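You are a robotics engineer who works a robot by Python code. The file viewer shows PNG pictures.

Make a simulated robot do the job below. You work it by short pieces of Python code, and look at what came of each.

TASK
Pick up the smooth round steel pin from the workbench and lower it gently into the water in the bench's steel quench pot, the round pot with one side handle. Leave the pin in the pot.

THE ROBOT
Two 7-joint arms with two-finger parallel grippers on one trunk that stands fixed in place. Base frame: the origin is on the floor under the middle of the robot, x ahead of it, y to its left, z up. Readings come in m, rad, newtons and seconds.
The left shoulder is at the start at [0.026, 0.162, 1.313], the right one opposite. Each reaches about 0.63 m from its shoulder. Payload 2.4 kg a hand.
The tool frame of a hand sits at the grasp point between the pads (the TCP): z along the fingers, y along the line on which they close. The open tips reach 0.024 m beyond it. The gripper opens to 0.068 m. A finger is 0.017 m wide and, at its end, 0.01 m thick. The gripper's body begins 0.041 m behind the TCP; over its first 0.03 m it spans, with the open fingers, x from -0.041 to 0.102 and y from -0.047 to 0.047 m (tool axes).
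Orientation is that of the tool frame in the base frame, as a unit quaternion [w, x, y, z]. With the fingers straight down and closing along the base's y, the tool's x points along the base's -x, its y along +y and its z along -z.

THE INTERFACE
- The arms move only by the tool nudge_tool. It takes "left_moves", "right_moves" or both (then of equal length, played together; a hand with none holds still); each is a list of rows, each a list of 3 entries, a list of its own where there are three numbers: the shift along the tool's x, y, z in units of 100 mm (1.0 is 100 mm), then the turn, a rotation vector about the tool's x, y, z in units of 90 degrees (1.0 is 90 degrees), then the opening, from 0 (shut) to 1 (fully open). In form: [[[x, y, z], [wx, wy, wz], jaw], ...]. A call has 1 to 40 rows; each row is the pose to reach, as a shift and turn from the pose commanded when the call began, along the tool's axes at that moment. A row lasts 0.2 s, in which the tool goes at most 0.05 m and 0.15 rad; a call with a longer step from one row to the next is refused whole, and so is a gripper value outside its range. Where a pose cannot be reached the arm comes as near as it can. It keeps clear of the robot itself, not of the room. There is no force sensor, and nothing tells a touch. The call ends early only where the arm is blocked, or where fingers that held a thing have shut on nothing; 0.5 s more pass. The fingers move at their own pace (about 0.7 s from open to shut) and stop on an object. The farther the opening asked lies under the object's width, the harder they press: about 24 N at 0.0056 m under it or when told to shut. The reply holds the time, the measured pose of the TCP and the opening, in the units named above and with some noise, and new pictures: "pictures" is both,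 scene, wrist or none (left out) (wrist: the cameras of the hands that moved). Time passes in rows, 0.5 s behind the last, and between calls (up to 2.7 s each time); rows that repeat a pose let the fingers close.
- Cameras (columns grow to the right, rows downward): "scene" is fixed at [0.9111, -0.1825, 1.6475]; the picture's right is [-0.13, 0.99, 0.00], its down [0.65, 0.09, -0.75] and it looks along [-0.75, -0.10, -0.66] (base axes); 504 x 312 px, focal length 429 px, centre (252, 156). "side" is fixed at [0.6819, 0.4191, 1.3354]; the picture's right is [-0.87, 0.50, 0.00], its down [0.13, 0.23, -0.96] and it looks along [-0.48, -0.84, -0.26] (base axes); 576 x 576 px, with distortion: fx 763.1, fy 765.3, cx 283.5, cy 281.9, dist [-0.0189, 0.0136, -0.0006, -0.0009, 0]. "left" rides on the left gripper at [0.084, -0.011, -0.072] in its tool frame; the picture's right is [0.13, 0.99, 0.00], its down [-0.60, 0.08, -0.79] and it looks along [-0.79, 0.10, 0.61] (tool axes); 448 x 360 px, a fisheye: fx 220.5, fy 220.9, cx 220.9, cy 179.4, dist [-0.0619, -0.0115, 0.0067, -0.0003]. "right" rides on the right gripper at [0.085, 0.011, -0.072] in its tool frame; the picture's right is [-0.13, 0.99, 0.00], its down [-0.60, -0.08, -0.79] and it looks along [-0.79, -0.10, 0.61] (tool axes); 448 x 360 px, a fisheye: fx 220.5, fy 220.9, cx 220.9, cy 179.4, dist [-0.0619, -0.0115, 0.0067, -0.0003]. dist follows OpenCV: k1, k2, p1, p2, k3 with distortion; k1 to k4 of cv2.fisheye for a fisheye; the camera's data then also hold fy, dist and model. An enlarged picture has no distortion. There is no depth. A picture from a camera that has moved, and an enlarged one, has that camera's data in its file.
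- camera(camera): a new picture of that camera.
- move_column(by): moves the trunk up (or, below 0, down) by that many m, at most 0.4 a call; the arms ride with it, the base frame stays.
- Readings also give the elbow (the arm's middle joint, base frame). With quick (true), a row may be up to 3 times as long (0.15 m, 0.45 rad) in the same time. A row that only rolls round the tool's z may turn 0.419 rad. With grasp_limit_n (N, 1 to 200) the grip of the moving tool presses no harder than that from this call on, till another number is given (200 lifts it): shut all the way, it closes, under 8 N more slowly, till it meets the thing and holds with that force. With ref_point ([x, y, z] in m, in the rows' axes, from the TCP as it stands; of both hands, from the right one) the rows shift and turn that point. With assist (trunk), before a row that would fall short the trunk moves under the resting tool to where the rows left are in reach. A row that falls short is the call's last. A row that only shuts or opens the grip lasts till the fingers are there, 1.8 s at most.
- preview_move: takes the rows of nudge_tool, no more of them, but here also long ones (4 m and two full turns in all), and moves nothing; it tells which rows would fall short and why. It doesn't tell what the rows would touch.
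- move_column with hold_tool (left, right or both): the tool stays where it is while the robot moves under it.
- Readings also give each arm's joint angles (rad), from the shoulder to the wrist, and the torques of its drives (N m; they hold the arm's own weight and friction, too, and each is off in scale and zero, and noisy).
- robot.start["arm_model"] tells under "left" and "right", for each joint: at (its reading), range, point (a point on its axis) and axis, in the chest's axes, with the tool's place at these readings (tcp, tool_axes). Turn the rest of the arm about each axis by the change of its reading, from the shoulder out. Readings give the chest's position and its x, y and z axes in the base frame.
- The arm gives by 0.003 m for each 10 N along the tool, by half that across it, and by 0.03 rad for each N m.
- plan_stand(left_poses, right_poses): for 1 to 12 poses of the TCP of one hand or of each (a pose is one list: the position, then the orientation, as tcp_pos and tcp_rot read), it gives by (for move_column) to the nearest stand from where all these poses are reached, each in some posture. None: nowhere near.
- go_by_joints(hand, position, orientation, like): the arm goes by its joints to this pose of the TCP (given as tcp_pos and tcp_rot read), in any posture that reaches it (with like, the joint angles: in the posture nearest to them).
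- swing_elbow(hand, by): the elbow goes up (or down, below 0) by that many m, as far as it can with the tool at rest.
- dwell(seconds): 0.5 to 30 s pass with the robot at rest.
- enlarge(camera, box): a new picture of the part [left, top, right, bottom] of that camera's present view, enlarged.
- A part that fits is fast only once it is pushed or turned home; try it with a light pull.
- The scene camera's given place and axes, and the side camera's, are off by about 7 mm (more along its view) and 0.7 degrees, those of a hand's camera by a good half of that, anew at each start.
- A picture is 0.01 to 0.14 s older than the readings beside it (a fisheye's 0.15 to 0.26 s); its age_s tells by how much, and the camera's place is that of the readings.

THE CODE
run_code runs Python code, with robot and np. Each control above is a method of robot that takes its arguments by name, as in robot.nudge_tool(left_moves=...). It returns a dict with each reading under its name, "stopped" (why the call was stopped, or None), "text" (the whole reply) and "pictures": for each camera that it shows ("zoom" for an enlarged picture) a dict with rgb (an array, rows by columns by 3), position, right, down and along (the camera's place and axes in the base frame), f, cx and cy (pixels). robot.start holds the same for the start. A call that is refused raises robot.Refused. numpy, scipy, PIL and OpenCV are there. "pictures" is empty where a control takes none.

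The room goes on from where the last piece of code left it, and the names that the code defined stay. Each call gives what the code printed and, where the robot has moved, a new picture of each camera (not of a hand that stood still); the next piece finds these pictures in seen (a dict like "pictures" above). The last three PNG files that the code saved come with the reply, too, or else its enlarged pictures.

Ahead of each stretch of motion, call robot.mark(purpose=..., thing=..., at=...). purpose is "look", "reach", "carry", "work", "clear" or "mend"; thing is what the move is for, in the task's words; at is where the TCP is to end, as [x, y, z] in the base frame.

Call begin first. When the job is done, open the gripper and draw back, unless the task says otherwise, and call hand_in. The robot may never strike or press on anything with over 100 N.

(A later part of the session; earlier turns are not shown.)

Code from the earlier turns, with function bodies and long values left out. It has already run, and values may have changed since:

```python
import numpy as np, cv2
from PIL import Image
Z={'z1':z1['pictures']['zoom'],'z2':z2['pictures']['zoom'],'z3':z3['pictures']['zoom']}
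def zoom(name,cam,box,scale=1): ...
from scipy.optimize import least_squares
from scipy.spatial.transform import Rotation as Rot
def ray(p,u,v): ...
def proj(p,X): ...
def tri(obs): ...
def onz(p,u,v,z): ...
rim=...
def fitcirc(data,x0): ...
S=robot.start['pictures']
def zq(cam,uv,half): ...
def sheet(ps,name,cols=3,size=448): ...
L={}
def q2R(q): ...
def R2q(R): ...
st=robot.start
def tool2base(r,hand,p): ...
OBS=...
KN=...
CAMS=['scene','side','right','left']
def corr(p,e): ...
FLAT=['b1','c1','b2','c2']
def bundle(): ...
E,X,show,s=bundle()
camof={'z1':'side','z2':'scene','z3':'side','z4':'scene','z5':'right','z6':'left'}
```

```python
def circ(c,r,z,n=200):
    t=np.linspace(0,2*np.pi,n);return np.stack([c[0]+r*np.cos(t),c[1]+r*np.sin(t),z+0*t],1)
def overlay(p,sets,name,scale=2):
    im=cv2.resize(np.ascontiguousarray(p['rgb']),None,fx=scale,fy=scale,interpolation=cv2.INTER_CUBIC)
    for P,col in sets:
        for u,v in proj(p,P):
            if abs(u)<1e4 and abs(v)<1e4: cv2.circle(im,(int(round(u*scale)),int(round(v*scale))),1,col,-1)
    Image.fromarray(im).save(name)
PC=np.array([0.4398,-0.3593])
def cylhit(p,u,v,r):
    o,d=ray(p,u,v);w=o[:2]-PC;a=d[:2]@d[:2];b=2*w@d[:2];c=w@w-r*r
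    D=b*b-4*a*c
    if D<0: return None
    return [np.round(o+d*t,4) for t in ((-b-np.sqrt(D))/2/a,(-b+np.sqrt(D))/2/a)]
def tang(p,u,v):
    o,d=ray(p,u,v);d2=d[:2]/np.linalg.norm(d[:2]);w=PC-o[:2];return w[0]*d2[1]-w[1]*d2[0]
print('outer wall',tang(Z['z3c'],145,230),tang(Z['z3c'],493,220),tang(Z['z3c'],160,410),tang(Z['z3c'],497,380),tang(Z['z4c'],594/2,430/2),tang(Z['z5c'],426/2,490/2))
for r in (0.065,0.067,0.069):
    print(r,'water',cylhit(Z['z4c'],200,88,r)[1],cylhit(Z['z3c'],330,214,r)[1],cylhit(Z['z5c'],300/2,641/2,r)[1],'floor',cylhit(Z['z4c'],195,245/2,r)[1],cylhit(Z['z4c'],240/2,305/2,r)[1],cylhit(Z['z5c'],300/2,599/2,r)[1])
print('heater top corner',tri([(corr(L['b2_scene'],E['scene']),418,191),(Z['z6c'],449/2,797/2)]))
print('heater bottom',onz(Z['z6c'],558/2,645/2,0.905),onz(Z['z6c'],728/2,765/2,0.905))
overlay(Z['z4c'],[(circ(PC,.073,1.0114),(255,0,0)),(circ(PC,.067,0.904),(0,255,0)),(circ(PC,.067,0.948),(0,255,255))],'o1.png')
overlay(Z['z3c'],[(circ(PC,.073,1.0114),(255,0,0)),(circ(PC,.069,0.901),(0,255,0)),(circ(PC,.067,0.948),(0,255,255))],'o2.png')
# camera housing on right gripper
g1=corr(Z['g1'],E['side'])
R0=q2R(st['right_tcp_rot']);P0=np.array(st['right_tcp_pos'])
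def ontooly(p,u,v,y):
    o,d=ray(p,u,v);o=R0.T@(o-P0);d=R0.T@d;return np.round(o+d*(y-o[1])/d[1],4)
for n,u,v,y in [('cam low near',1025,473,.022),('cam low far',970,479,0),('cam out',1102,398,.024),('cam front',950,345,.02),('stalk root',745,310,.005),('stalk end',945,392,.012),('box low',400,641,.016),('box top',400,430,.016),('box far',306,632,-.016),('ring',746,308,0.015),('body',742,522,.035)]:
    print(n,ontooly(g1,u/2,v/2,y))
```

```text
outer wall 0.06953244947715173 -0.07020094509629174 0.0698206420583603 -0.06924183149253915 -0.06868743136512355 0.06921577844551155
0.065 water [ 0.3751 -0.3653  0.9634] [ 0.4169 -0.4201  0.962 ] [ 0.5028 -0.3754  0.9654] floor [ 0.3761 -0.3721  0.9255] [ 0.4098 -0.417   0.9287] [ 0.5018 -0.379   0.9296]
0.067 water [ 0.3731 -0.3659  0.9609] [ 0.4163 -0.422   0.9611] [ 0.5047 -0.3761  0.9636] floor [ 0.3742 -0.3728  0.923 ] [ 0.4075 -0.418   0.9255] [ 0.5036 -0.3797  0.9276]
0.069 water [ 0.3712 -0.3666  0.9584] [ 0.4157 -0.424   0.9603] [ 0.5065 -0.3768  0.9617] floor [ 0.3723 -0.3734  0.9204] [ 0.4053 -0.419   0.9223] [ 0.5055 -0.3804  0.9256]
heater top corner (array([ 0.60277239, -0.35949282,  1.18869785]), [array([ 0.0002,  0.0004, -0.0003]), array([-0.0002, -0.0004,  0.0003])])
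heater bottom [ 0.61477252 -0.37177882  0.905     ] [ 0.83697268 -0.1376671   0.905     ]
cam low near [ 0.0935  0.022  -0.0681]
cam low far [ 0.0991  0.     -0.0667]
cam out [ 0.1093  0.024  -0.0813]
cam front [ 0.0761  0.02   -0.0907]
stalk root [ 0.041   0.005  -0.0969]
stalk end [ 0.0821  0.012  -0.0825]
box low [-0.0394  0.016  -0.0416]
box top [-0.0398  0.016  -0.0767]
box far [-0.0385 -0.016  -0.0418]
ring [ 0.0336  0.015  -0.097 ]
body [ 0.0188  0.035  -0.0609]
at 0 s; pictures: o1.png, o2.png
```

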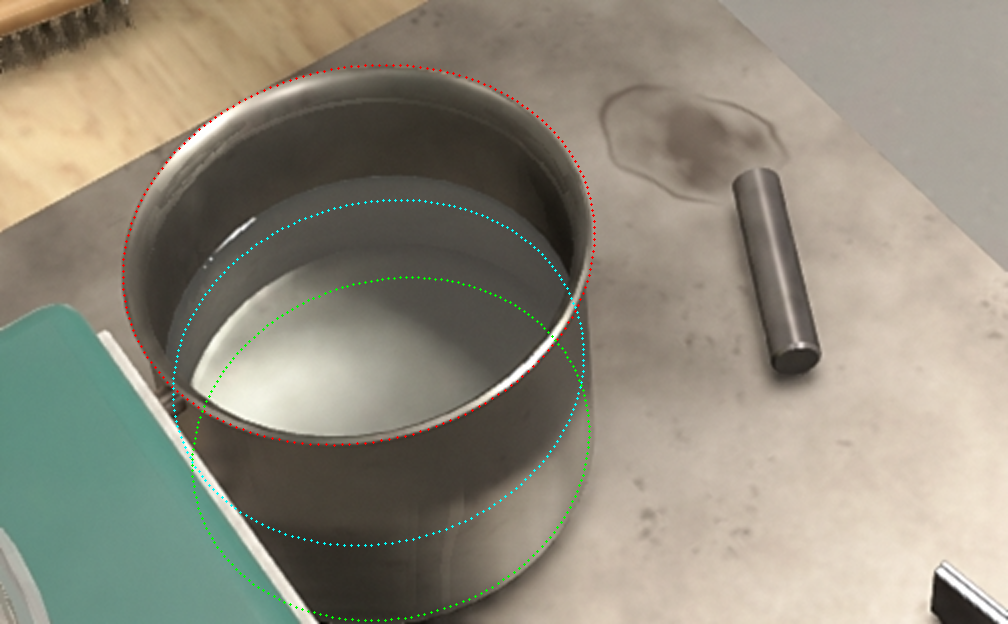

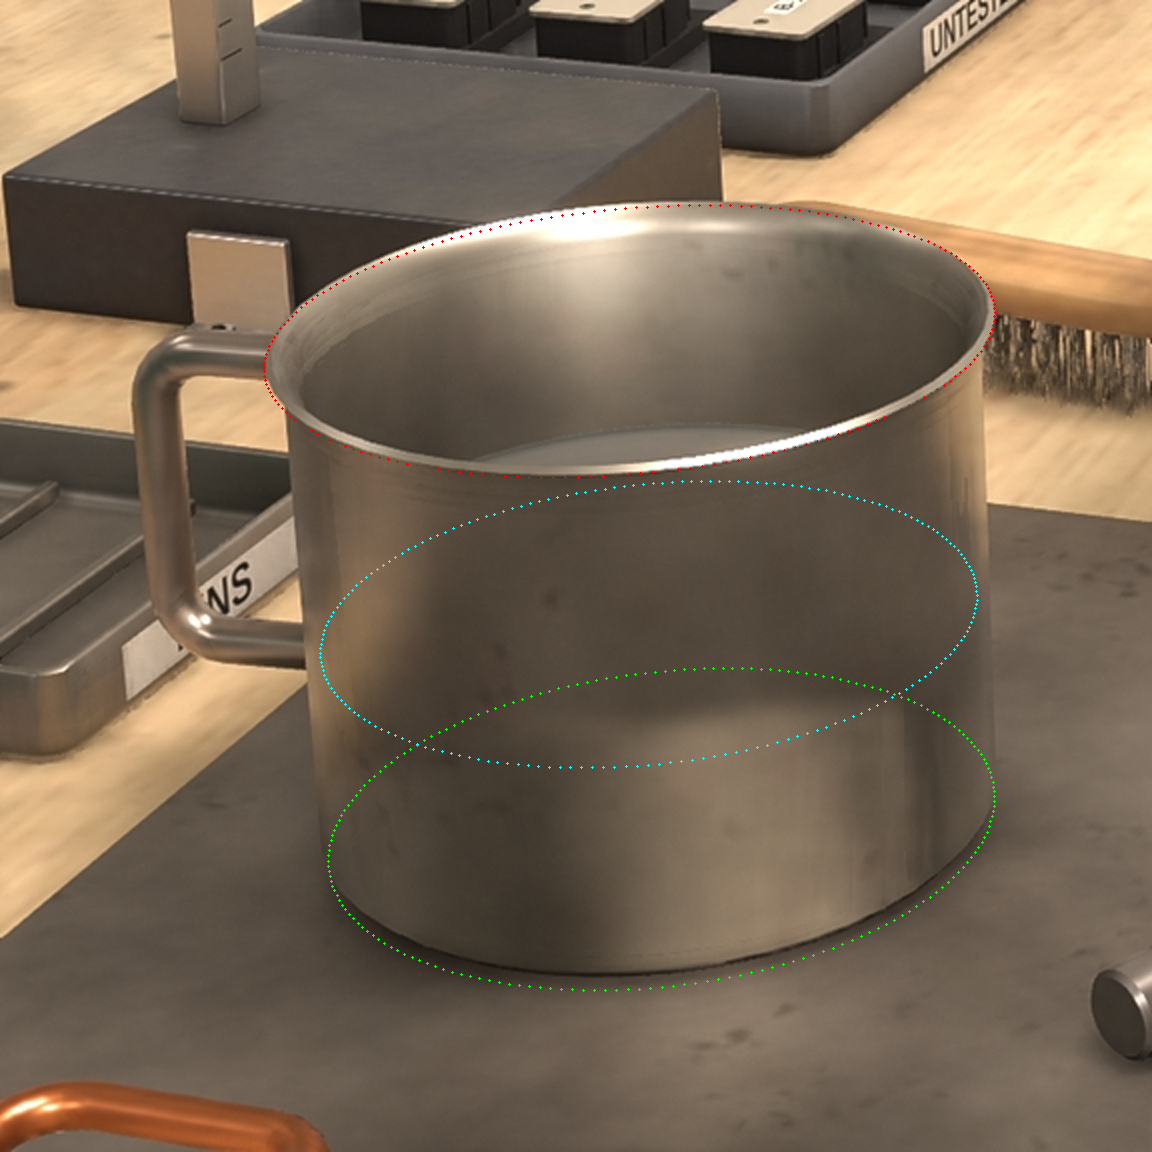

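```python
pinC=(X['pinA']+X['pinB'])/2; ax=X['pinA']-X['pinB']; yaw=np.arctan2(ax[1],ax[0]); print(pinC,np.degrees(yaw),np.linalg.norm(ax))
RD=np.diag([-1.,1,-1])
def Rhand(yaw,tilt=0): # tilt>0 raises the camera side
    return Rot.from_euler('z',yaw).as_matrix()@Rot.from_euler('y',tilt).as_matrix()@RD
print(Rhand(0,0.1)[:,0])
Rg=Rhand(yaw); u=np.array([np.cos(yaw),np.sin(yaw),0])
Pg=pinC-0.004*u+[0,0,0.018]
def pose(P,R): return [float(a) for a in list(P)+R2q(R)]
for yw in (yaw,0,-0.4):
    Rp=Rhand(yw,np.radians(5)); uu=np.array([np.cos(yw),np.sin(yw),0])
    Pp=np.r_[PC,0.934]-0.016*uu
    r=robot.plan_stand(right_poses=[pose(Pg+[0,0,.08],Rg),pose(Pg,Rg),pose(Pg+[0,0,.14],Rg),pose(Pp+[0,0,.135],Rp),pose(Pp,Rp)])
    print(yw,r['text'])
```

```text
[ 0.35756572 -0.23718468  0.90985385] 16.091169342076917 0.07797870765703181
[-0.99500417  0.          0.09983342]
0.28084388551521194 by: None
0 by: None
-0.4 by: None
at 0 s; pictures: scene, side
```

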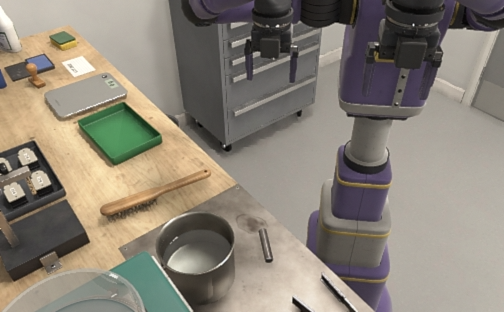

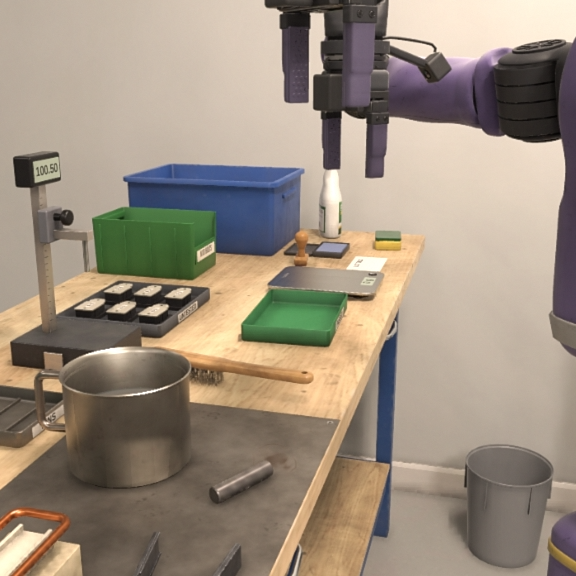

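```python
def ps(*poses): 
    r=robot.plan_stand(right_poses=[pose(P,R) for P,R in poses]); return r.get('by',r['text'])
print('grasp',ps((Pg,Rg)),'above',ps((Pg+[0,0,.14],Rg)),'both',ps((Pg,Rg),(Pg+[0,0,.14],Rg)))
for yw in (yaw,-0.45):
  for tl in (5,0,-5):
    Rp=Rhand(yw,np.radians(tl)); uu=np.array([np.cos(yw),np.sin(yw),0])
    Pp=np.r_[PC,0.934]-0.016*uu
    print(round(yw,2),tl,'in',ps((Pp,Rp)),'above',ps((Pp+[0,0,.115],Rp)),'both',ps((Pp,Rp),(Pp+[0,0,.115],Rp)))
AM=st['arm_model']['right']
def fk(q,AM=AM):
    R=np.eye(3);t=np.zeros(3);pts=[]
    for i in range(7):
        a=np.array(AM['axis'][i]);p=np.array(AM['point'][i]);pts.append(R@p+t)
        Ri=Rot.from_rotvec(a/np.linalg.norm(a)*(q[i]-AM['at'][i])).as_matrix()
        t=R@(p-Ri@p)+t;R=R@Ri
    return R@np.array(AM['tcp'])+t,R@np.array(AM['tool_axes']).T,np.array(pts)
for e in (0.035,0.2,0.4,0.6,0.8,1.0):
    q=np.array(AM['at']);q[3]=e;P,R,pts=fk(q);print(e,np.linalg.norm(pts[5]-pts[1]))
```

```text
grasp -0.1 above 0.0 both -0.1
0.28 5 in -0.3 above None both None
0.28 0 in -0.3 above None both None
0.28 -5 in -0.3 above -0.1 both -0.2
-0.45 5 in -0.3 above None both None
-0.45 0 in -0.3 above -0.1 both -0.2
-0.45 -5 in -0.3 above -0.1 both -0.2
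0.035 0.4609340606028179
0.2 0.4630241384033883
0.4 0.46134176964371665
0.6 0.4550571663859242
0.8 0.44423343278801053
1.0 0.42897929318341865
at 0 s; pictures: scene, side
```

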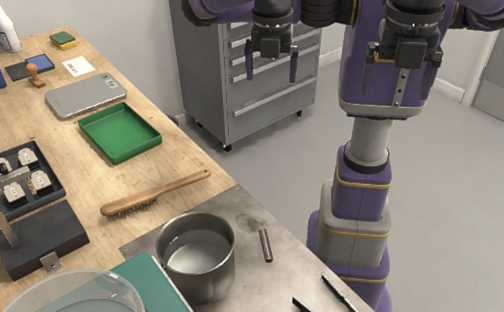

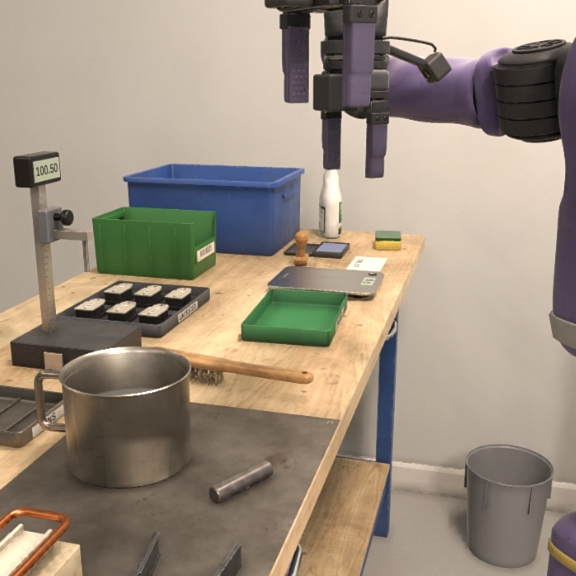

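```python
lo=np.array(AM['range'])[:,0];hi=np.array(AM['range'])[:,1]
def ik(P,R,q0,cp,cR):
    Pl=cR.T@(P-cp);Rl=cR.T@R
    def res(q):
        p,r,_=fk(q)
        m=np.minimum(q-lo,hi-q)
        return np.r_[(p-Pl)*100,Rot.from_matrix(r@Rl.T).as_rotvec()*20,(q-q0)*0.05,np.maximum(0,0.3-m)*0.5]
    s=least_squares(res,np.clip(q0,lo+1e-3,hi-1e-3),bounds=(lo,hi));p,r,pts=fk(s.x)
    return s.x,np.linalg.norm(p-Pl),cR@pts[3]+cp
cR=np.array(st['chest axes']).T
YP=-0.44; up=np.array([np.cos(YP),np.sin(YP),0]); Rp=Rhand(YP)
Pg=pinC-0.012*u+[0,0,0.018]; Pp=np.r_[PC,0.933]-0.021*up
way=[(Pg+[0,0,.06],Rg),(Pg,Rg),(Pg+[0,0,.125],Rg),(Pp+[0,0,.125],Rp),(Pp+[0,0,.06],Rp),(Pp,Rp)]
print(ps(*way))
for by in (-0.14,-0.17,-0.2):
    q=np.array(st['right_joint angles']);print(by)
    for P,R in way:
        q,e,el=ik(P,R,q,np.array(st['chest position'])+[0,0,by],cR);print(np.round(q,2),round(e,4),np.round(el,3))
```

```text
-0.2
-0.14
[ 1.17  1.05 -1.1   1.79  1.39 -1.71  0.39] 0.0 [ 0.159 -0.358  1.128]
[ 1.05  1.03 -1.17  1.73  1.29 -1.54  0.37] 0.0 [ 0.155 -0.354  1.108]
[ 1.64  1.08 -1.44  1.77  1.62 -1.73  0.42] 0.0 [ 0.162 -0.36   1.183]
[ 1.7   0.86 -1.53  0.86  1.54 -1.71  0.45] 0.0 [ 0.202 -0.325  1.194]
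[ 1.54  0.88 -1.54  0.9   1.55 -1.54  0.46] 0.0 [ 0.2   -0.329  1.166]
[ 1.4   0.83 -1.55  0.81  1.56 -1.39  0.42] 0.0 [ 0.204 -0.32   1.139]
-0.17
[ 1.38  1.07 -1.25  1.79  1.5  -1.72  0.41] 0.0 [ 0.161 -0.36   1.123]
[ 1.25  1.07 -1.32  1.77  1.4  -1.55  0.4 ] 0.0 [ 0.158 -0.359  1.103]
[ 1.86  1.06 -1.63  1.74  1.73 -1.73  0.4 ] 0.0 [ 0.161 -0.358  1.18 ]
[ 1.87  0.82 -1.76  0.8   1.7  -1.71  0.41] 0.0 [ 0.203 -0.319  1.19 ]
[ 1.73  0.87 -1.78  0.9   1.7  -1.54  0.46] 0.0 [ 0.2   -0.328  1.162]
[ 1.58  0.85 -1.79  0.87  1.71 -1.39  0.44] 0.0 [ 0.203 -0.325  1.136]
-0.2
[ 1.59  1.08 -1.41  1.77  1.6  -1.73  0.42] 0.0 [ 0.162 -0.361  1.118]
[ 1.46  1.09 -1.48  1.79  1.5  -1.56  0.41] 0.0 [ 0.16  -0.362  1.098]
[ 2.08  1.02 -1.8   1.69  1.84 -1.73  0.37] 0.0 [ 0.159 -0.353  1.177]
[ 2.02  0.74 -2.02  0.69  1.88 -1.72  0.35] 0.0 [ 0.207 -0.305  1.184]
[ 1.91  0.83 -2.03  0.87  1.88 -1.54  0.43] 0.0 [ 0.2   -0.322  1.158]
[ 1.77  0.84 -2.04  0.9   1.88 -1.38  0.44] 0.0 [ 0.202 -0.325  1.133]
at 0 s; pictures: scene, side
```

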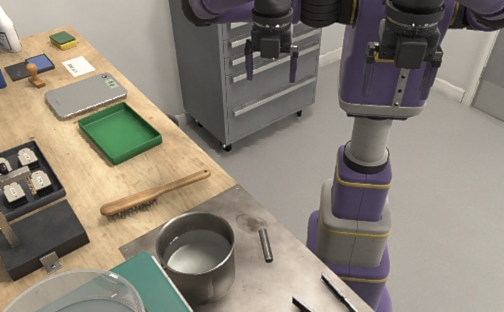

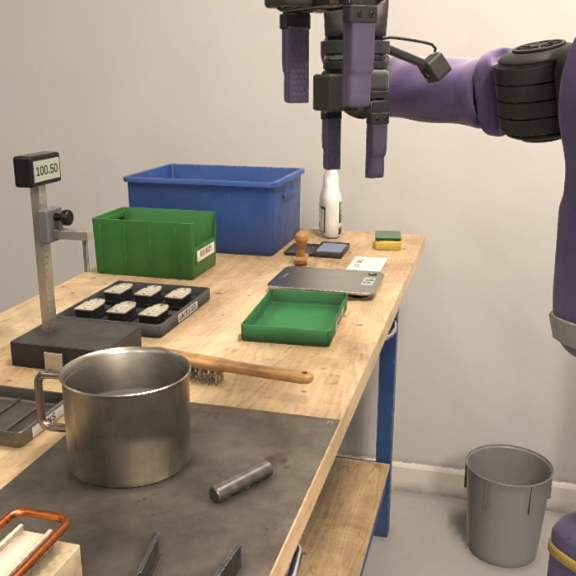

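```python
from scipy.spatial.transform import Slerp
def rows_from(P0,R0,traj):
    return [[[float(a) for a in R0.T@(P-P0)/0.1],[float(a) for a in Rot.from_matrix(R0.T@R).as_rotvec()/(np.pi/2)],float(j)] for P,R,j in traj]
def ease(n): 
    t=np.arange(1,n+1)/n; return t*t*(3-2*t)
def line(P0,R0,j0,P1,R1,j1,n):
    sl=Slerp([0,1],Rot.from_matrix([R0,R1]))
    return [(P0+(P1-P0)*s,sl(min(s,1)).as_matrix(),j0+(j1-j0)*s) for s in ease(n)]
def cur(r): return np.array(r['right_tcp_pos']),q2R(r['right_tcp_rot'])
robot.mark(purpose='reach',thing='smooth round steel pin',at=[float(a) for a in Pg])
r=robot.move_column(by=-0.18);print(r['text'])
P,R=cur(r)
Ppre=Pg+[0,0,0.05]
tr=line(P,R,1,Ppre,Rg,0.65,7)
full=tr+[(Pg,Rg,.65),(Pg+[0,0,.125],Rg,.65),(Pp+[0,0,.125],Rp,.65),(Pp,Rp,.65)]
print(robot.preview_move(right_moves=rows_from(P,R,full))['text'])
if r['stopped'] is None:
    r=robot.nudge_tool(right_moves=rows_from(P,R,tr));print(r['text'])
```

```text
clock: 2.8
left_tcp_pos: [0.3737, -0.0553, 1.1539]
left_tcp_rot: [0.0, 0.001, 1.0, 0.002]
left_gripper_width: 0.068
left_joint angles: [2.014, -0.101, -1.223, 0.93, 1.686, -2.023, 1.119]
left_joint torques: [8.16, 1.11, 1.78, -0.51, -0.02, 0.08, -0.03]
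left_elbow: [0.2588, 0.1144, 1.2221]
right_tcp_pos: [0.2167, -0.2448, 1.0731]
right_tcp_rot: [-0.001, -0.001, 1.0, 0.0]
right_gripper_width: 0.0683
right_joint angles: [1.321, 1.443, -0.621, 2.395, 2.016, -2.007, 1.028]
right_joint torques: [2.85, 1.6, 2.74, -1.31, -0.05, 0.09, -0.03]
right_elbow: [0.0917, -0.3995, 1.1377]
trunk travel left (down, up): [-0.346, 0.503]
chest position: [0.027, -0.0013, 1.1334]
chest axes: [[0.9957, 0.0002, -0.0922], [0.0, 1.0, 0.0022], [0.0922, -0.0022, 0.9957]]
every row is in reach
clock: 5.3
left_tcp_pos: [0.373, -0.0557, 1.1529]
left_tcp_rot: [-0.001, 0.0, 1.0, 0.002]
left_gripper_width: 0.068
left_joint angles: [2.014, -0.101, -1.222, 0.932, 1.686, -2.023, 1.122]
left_joint torques: [8.5, 0.94, 2.26, -0.36, 0.01, -0.01, 0.0]
left_elbow: [0.2579, 0.1151, 1.223]
right_tcp_pos: [0.3446, -0.2396, 0.9798]
right_tcp_rot: [0.0, -0.139, 0.99, -0.002]
right_gripper_width: 0.0452
right_joint angles: [1.23, 1.086, -0.965, 1.916, 1.449, -1.845, 0.473]
right_joint torques: [6.49, 1.44, 4.15, 0.2, 0.04, -0.04, 0.0]
right_elbow: [0.165, -0.3628, 1.0908]
right joints allow a turn about the tool's z of: [2.443, -3.316]
trunk travel left (down, up): [-0.346, 0.503]
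chest position: [0.0272, -0.001, 1.134]
chest axes: [[0.9957, 0.0002, -0.0931], [0.0, 1.0, 0.0022], [0.0931, -0.0021, 0.9957]]
at 5 s; pictures: scene, right, left, side
```

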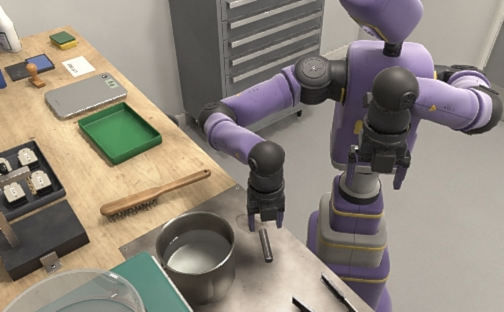

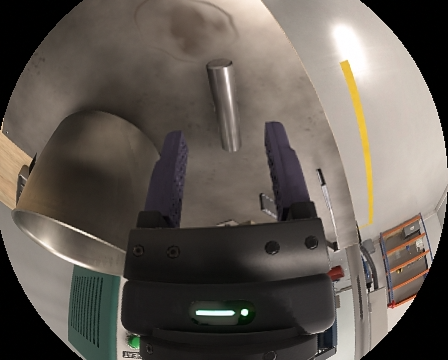

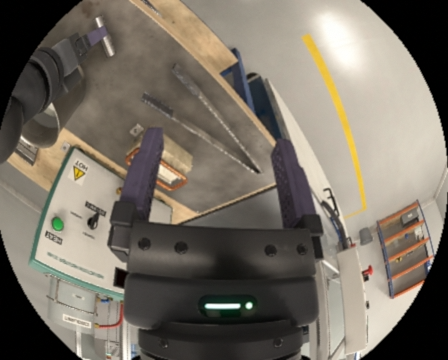

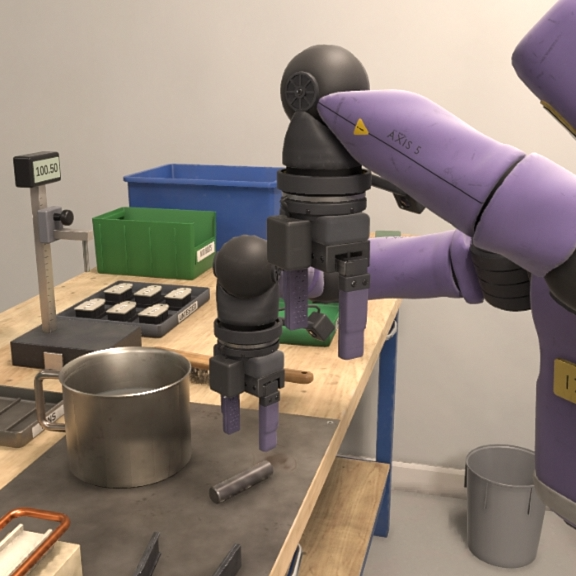

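```python
r1=r
def box_pts(x0,x1,y0,y1,z0,z1,n=12):
    pts=[];t=np.linspace(0,1,n)
    for y in (y0,y1):
        for z in (z0,z1): pts+=[[x0+(x1-x0)*s,y,z] for s in t]
    for x in (x0,x1):
        for z in (z0,z1): pts+=[[x,y0+(y1-y0)*s,z] for s in t]
        for y in (y0,y1): pts+=[[x,y,z0+(z1-z0)*s] for s in t]
    return np.array(pts)
def fingers(r):
    w=r['right_gripper_width']/2;P,R=cur(r)
    return np.vstack([box_pts(-.0085,.0085,s*w,s*(w+.01),0,.024) for s in(1,-1)])@R.T+P
def pin_pts(A,B,rad=0.0087):
    d=(B-A)/np.linalg.norm(B-A);a=np.cross(d,[0,0,1]);a/=np.linalg.norm(a);b=np.cross(d,a);t=np.linspace(0,2*np.pi,40)[:,None]
    c=rad*(np.cos(t)*a+np.sin(t)*b);return np.vstack([A+c,B+c])
def zz(name,cam,box):
    p=robot.enlarge(camera=cam,box=box)['pictures']['zoom'];Z[name]=p;return corr(p,E[cam])
sets=[(fingers(r),(0,255,0)),(pin_pts(X['pinA'],X['pinB']),(255,0,0)),(circ(PC,.073,1.0114),(255,0,0))]
overlay(zz('a1','side',[190,390,310,510]),sets,'o1.png')
overlay(zz('a2','scene',[220,205,315,268]),sets,'o2.png')
overlay(zz('a3','right',[155,45,295,175]),sets,'o3.png')
```

```text
at 5 s; pictures: o1.png, o2.png, o3.png
```

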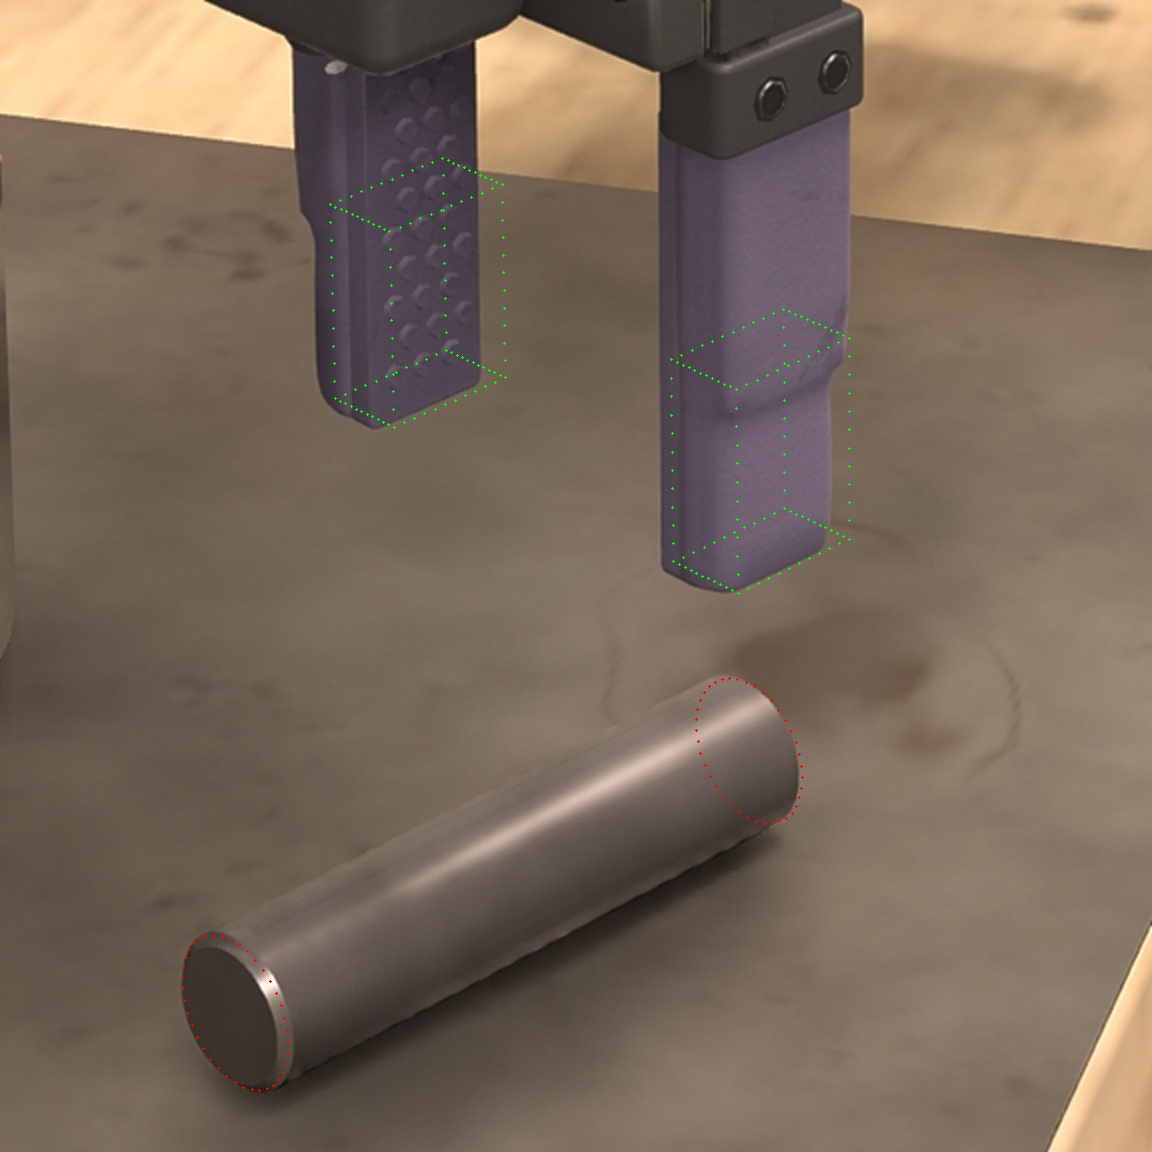

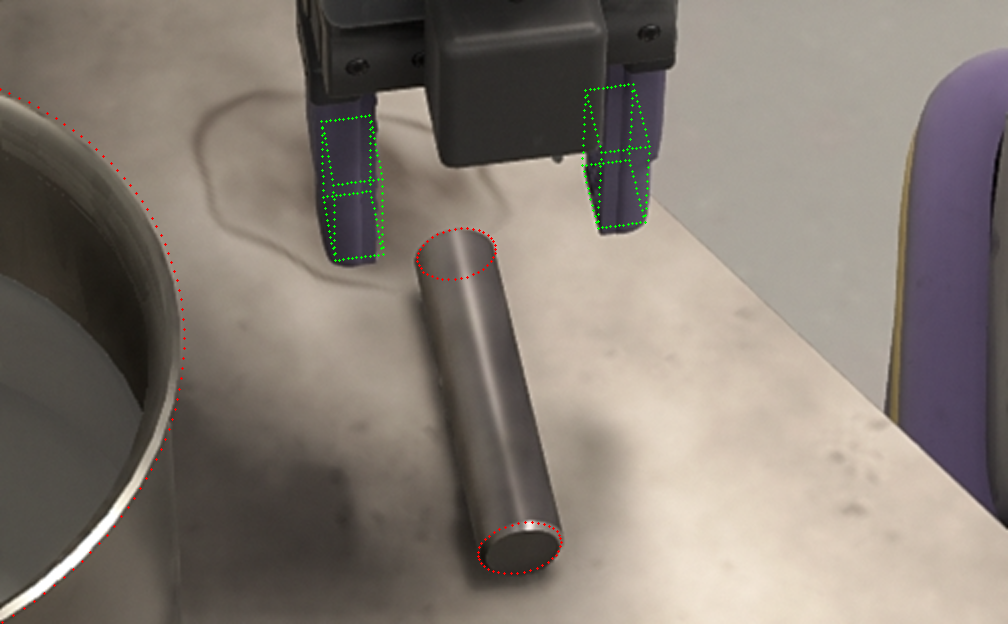

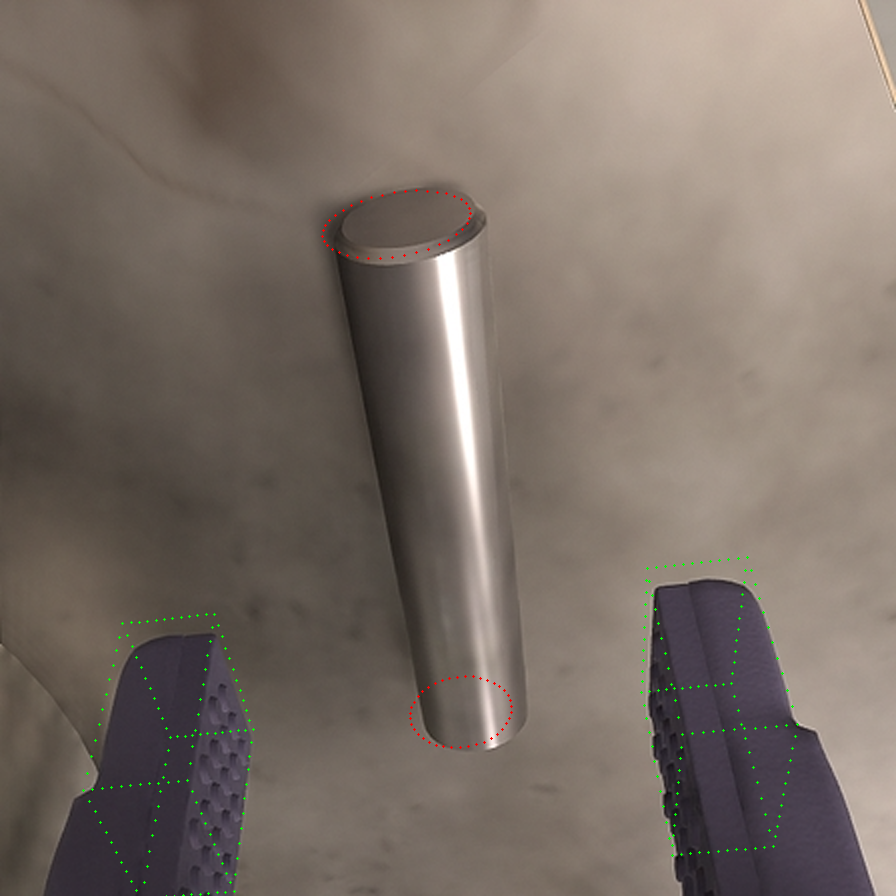

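```python
v=np.array([-u[1],u[0],0])
Pg=pinC-0.0135*u+0.001*v+[0,0,0.0178]
P,R=cur(r)
robot.mark(purpose='reach',thing='smooth round steel pin',at=[float(a) for a in Pg])
tr=line(P,R,.65,Pg,Rg,0.5,5)+[(Pg,Rg,0.0)]
r=robot.nudge_tool(right_moves=rows_from(P,R,tr));print(r['text'])
r2=r
sets=[(fingers(r),(0,255,0)),(pin_pts(X['pinA'],X['pinB']),(255,0,0))]
overlay(zz('b1','side',[190,410,310,530]),sets,'o1.png')
overlay(zz('b3','right',[155,65,295,235]),sets,'o3.png')
```

```text
clock: 7.4
left_tcp_pos: [0.3731, -0.0557, 1.1529]
left_tcp_rot: [-0.001, 0.0, 1.0, 0.002]
left_gripper_width: 0.068
left_joint angles: [2.014, -0.101, -1.222, 0.932, 1.686, -2.021, 1.122]
left_joint torques: [8.8, 1.35, 2.03, -0.33, 0.01, -0.02, -0.03]
left_elbow: [0.2579, 0.1151, 1.223]
right_tcp_pos: [0.346, -0.2415, 0.9284]
right_tcp_rot: [0.001, -0.139, 0.99, 0.0]
right_gripper_width: 0.0
right_joint angles: [1.094, 1.094, -1.014, 1.904, 1.346, -1.689, 0.445]
right_joint torques: [5.99, 2.16, 4.22, 0.58, 0.02, -0.03, 0.01]
right_elbow: [0.1584, -0.3643, 1.075]
right joints allow a turn about the tool's z of: [2.618, -3.316]
trunk travel left (down, up): [-0.346, 0.503]
chest position: [0.0272, -0.0011, 1.134]
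chest axes: [[0.9957, 0.0002, -0.0931], [0.0, 1.0, 0.0022], [0.0931, -0.0022, 0.9957]]
at 7 s; pictures: scene, right, side, o1.png, o3.png
```

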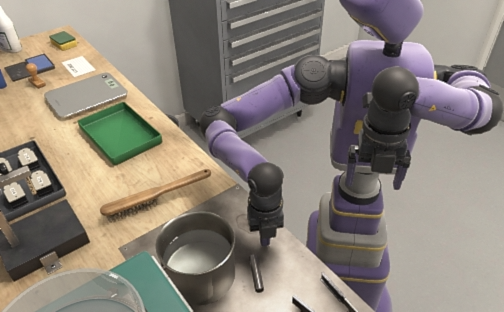

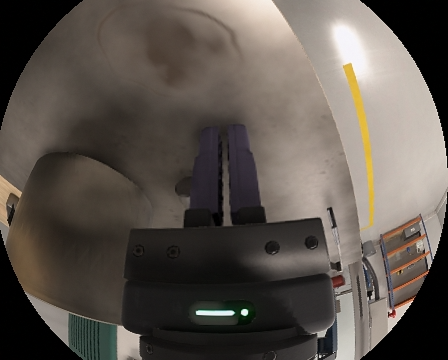

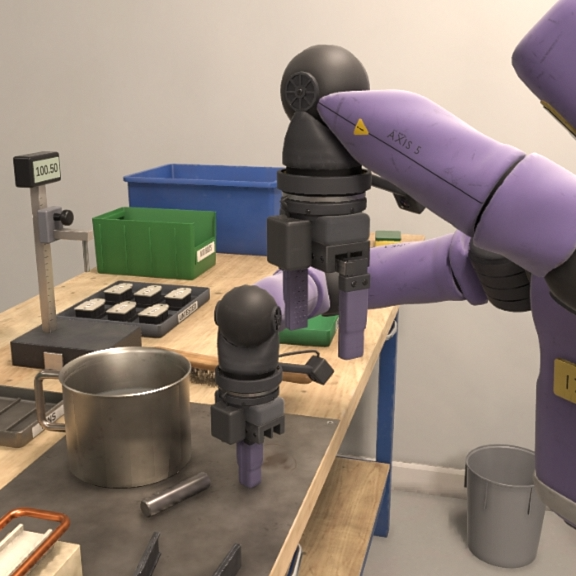

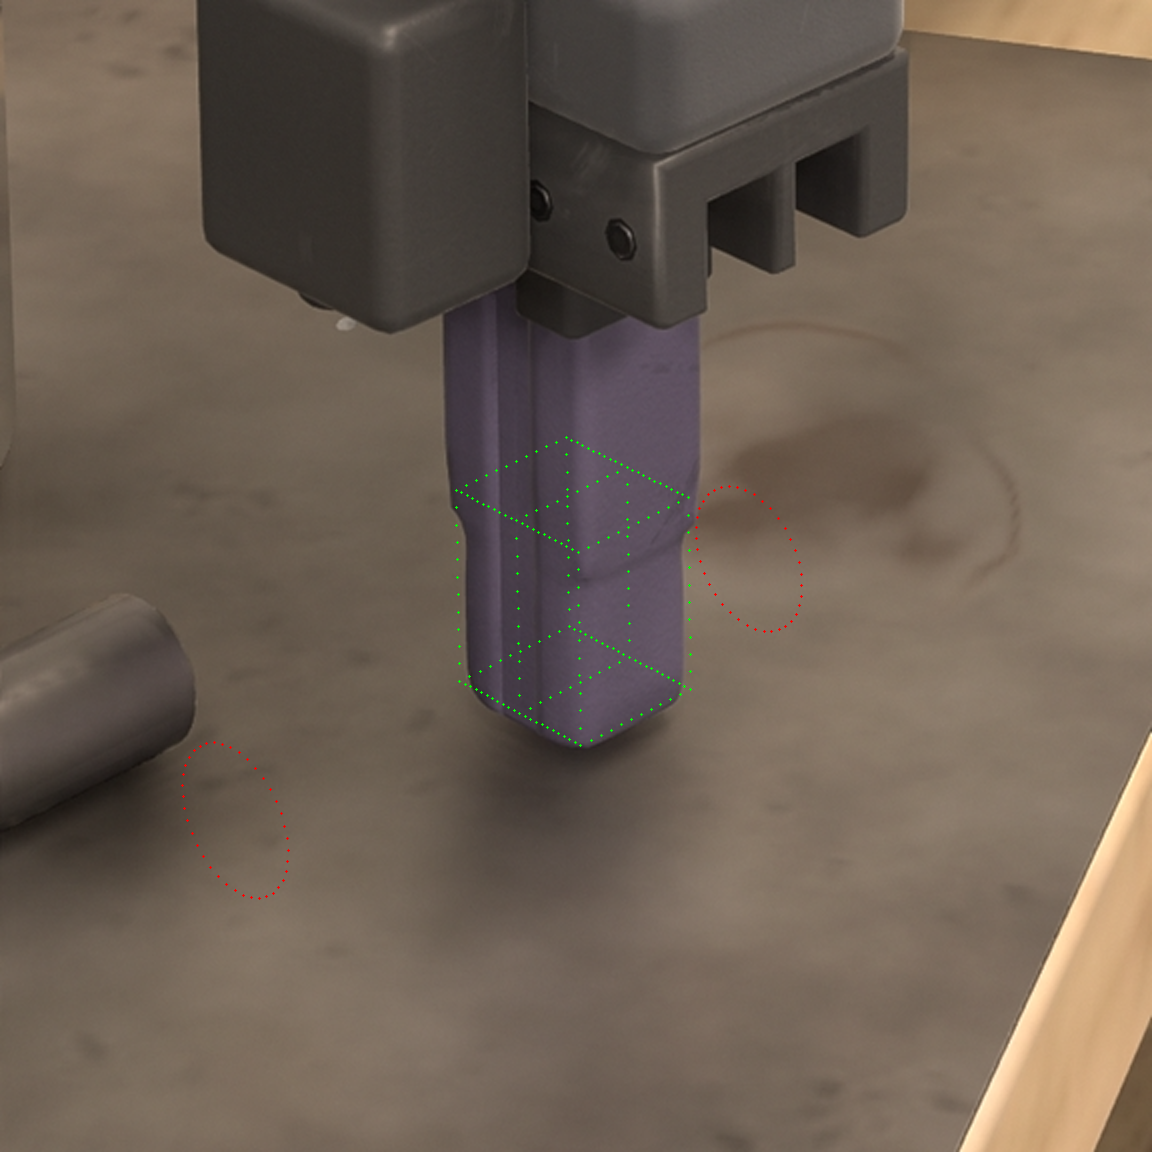

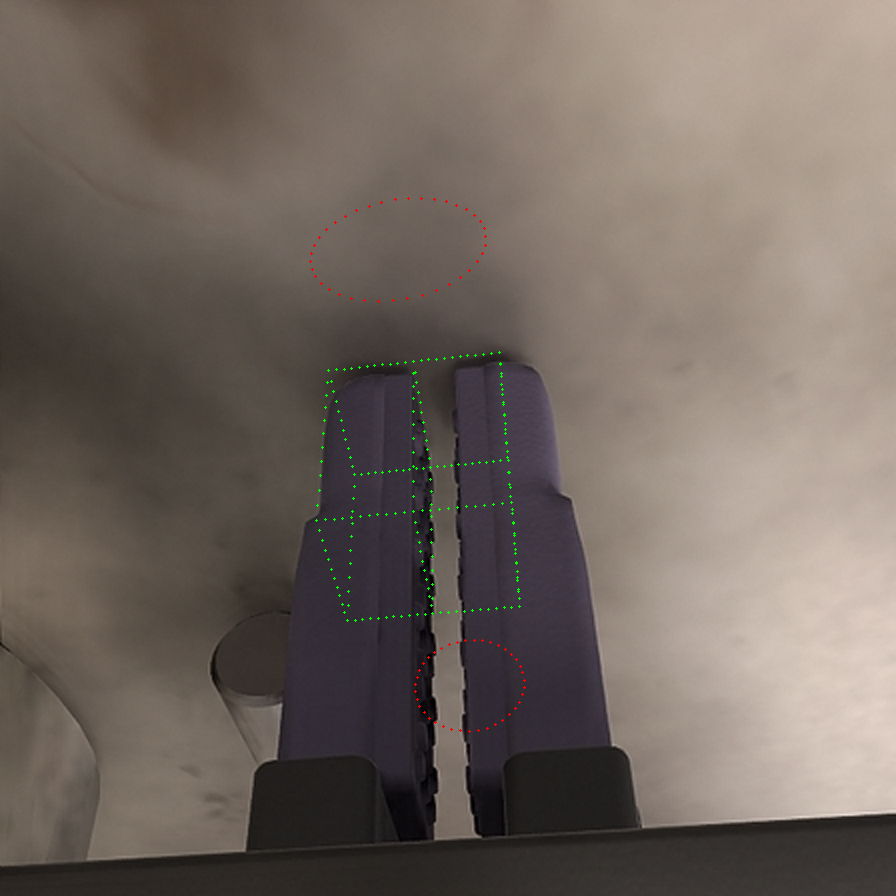

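```python
for n,c,b in [('c1','side',[125,440,235,550]),('c2','scene',[212,243,304,300]),('c3','left',[65,10,150,110])]:
    p=zz(n,c,b);overlay(p,[(pin_pts(X['pinA'],X['pinB']),(255,0,0))],n+'.png')
q=robot.camera(camera='side');print(q['text'])
a=q['pictures']['side']['rgb'].astype(int);b=seen['side']['rgb'].astype(int)
print(np.abs(a-b)[460:525,130:220].mean(),np.abs(a-b)[460:525,130:220].max(),np.abs(a-b)[500:565,210:300].mean())
```

```text
taken
0.8631339031339031 5 0.8600569800569801
at 7 s; pictures: c1.png, c2.png, c3.png
```

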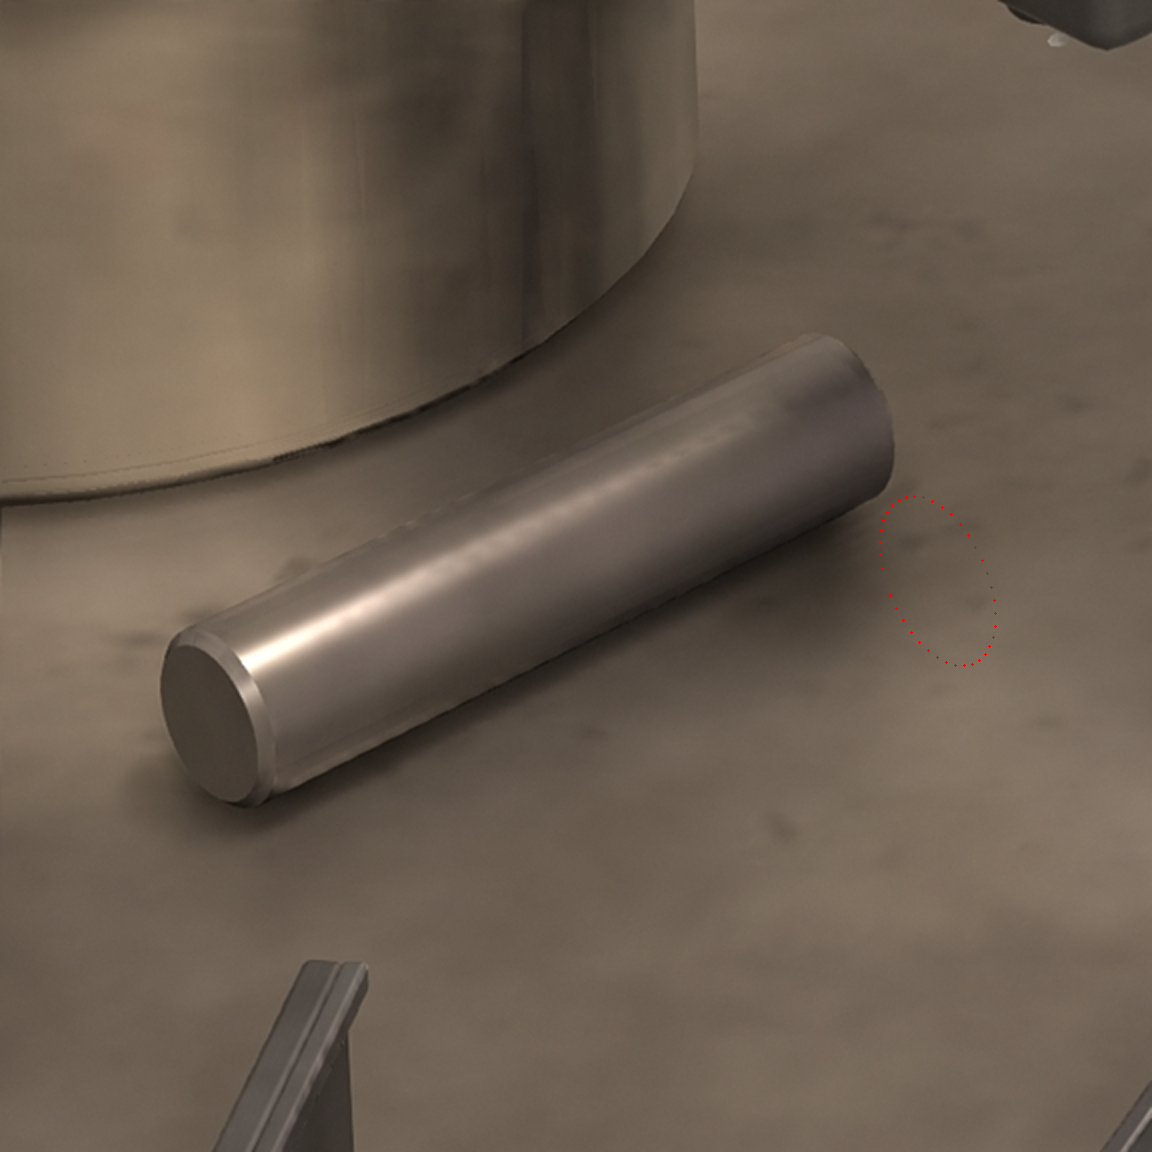

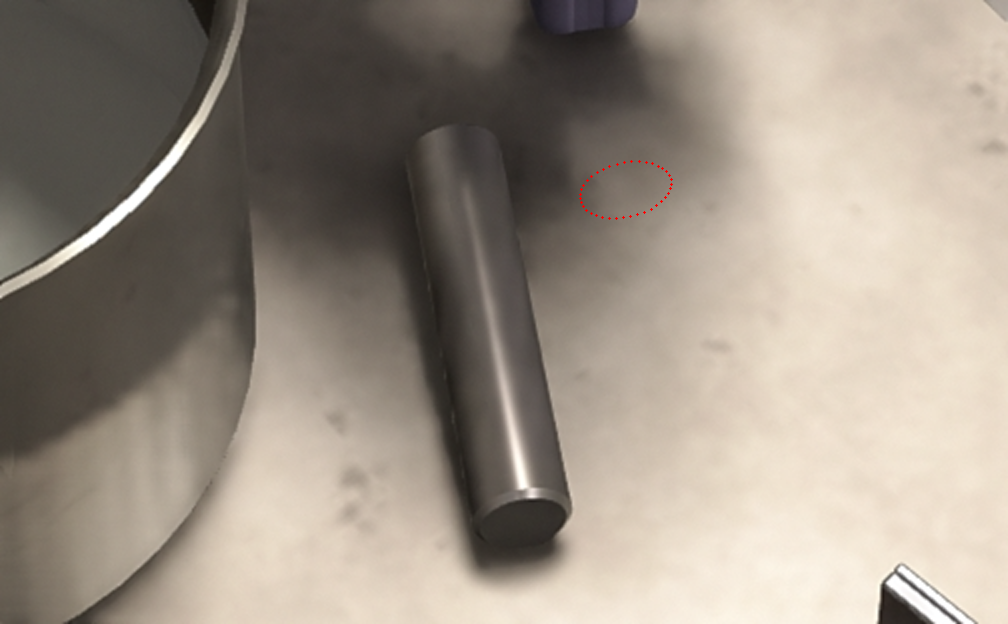

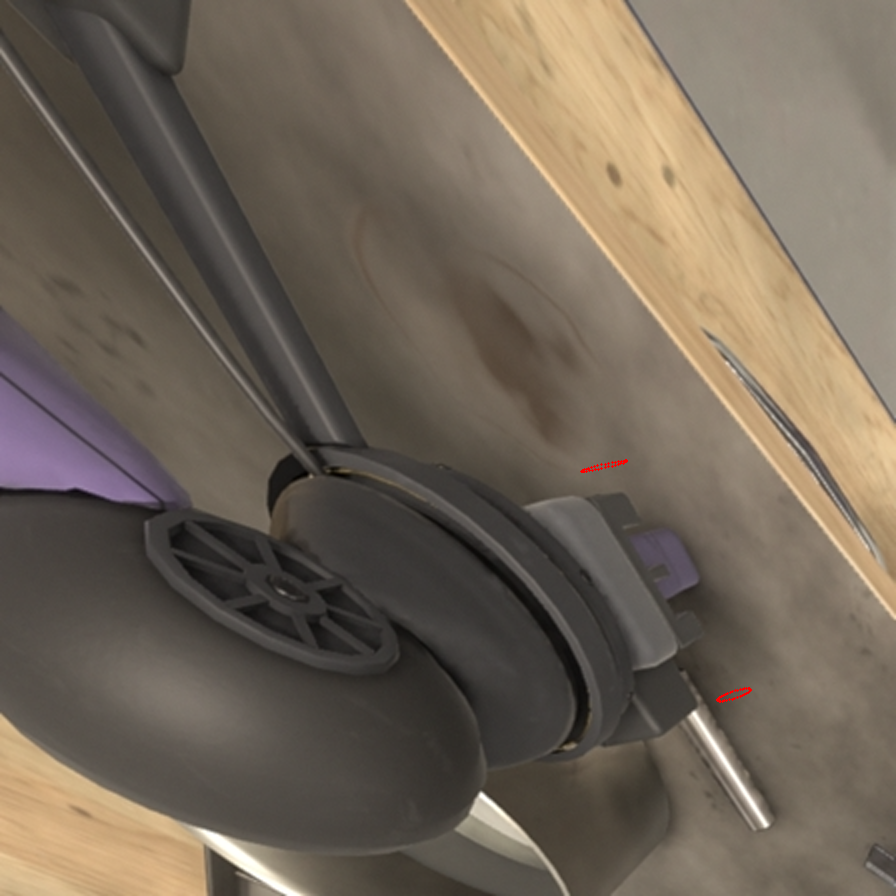

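```python
c1=corr(Z['c1'],E['side']);c2=corr(Z['c2'],E['scene']);b3=corr(Z['b3'],E['right'])
A=tri([(c1,210/2,723/2),(c2,522/2,522/2)]);B=tri([(c1,838/2,416/2),(c2,455/2,153/2)])
print(A,B,np.linalg.norm(A[0]-B[0]))
print(onz(b3,266/2,658/2,0.9098),onz(c1,210/2,723/2,.9098),onz(c2,522/2,522/2,.9098),onz(c1,838/2,416/2,.9098),onz(c2,455/2,153/2,.9098))
A2=A[0].copy();B2=B[0].copy();A2[2]=B2[2]=0.9098
pinC=(A2+B2)/2;ax=A2-B2;yaw=np.arctan2(ax[1],ax[0]);u=np.array([np.cos(yaw),np.sin(yaw),0]);v=np.array([-u[1],u[0],0]);Rg=Rhand(yaw)
print(pinC,np.degrees(yaw),'pot rel',(PC-pinC[:2])@u[:2],(PC-pinC[:2])@v[:2])
def handpts(w):
    t=np.linspace(0,2*np.pi,40)
    pts=[box_pts(-.01,.01,s*w/2,s*(w/2+.013),-.055,.024) for s in(1,-1)]
    pts+=[box_pts(-.02,.02,-.036,.036,-.078,-.041),box_pts(-.041,-.02,-.017,.017,-.078,-.041)]
    pts+=[np.stack([rr*np.cos(t),rr*np.sin(t),z+0*t],1) for rr,z in((.034,-.079),(.034,-.09),(.04,-.096),(.04,-.11))]
    s=np.linspace(0,1,20)[:,None]
    for y in(-.004,.02): pts+=[np.array([.037,y,-.097])*(1-s)+np.array([.096,y,-.065])*s]
    return np.vstack(pts)
def potclear(P,R,w,extra=None):
    H=handpts(w) if extra is None else extra
    Q=H@R.T+P;rad=np.hypot(*(Q[:,:2]-PC).T)
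    dr=np.maximum(0,np.maximum(0.0655-rad,rad-np.where(Q[:,2]>.995,.0735,.0705)));dz=np.maximum(0,Q[:,2]-1.0125)
    d=np.hypot(dr,dz);return round(d.min(),4),np.round(H[d.argmin()],3)
for d in (0,0.006,0.012): print(d,potclear(pinC-d*u+[0,0,.017],Rg,.045))
overlay(c1,[(pin_pts(A2,B2),(255,0,0))],'o1.png',1);overlay(c2,[(pin_pts(A2,B2),(255,0,0)),(circ(PC,.073,1.0114),(255,0,0))],'o2.png')
```

```text
(array([ 0.46650961, -0.23733378,  0.91023529]), [array([ 0.,  0., -0.]), array([-0., -0.,  0.])]) (array([ 0.39120854, -0.2589676 ,  0.91061411]), [array([ 0.,  0., -0.]), array([-0., -0.,  0.])]) 0.07834804220689347
[ 0.39258549 -0.25861604  0.9098    ] [ 0.4662486  -0.23804305  0.9098    ] [ 0.46628994 -0.23736199  0.9098    ] [ 0.39062834 -0.26029534  0.9098    ] [ 0.39065751 -0.2590496   0.9098    ]
[ 0.42885907 -0.24815069  0.9098    ] 16.029232177423566 pot rel -0.02017585657782972 -0.10984902150690574
0 (np.float64(0.0003), array([ 0.02 , -0.036, -0.078]))
0.006 (np.float64(0.0004), array([ 0.013, -0.036, -0.078]))
0.012 (np.float64(0.0004), array([ 0.009, -0.036, -0.078]))
at 7 s; pictures: o1.png, o2.png
```

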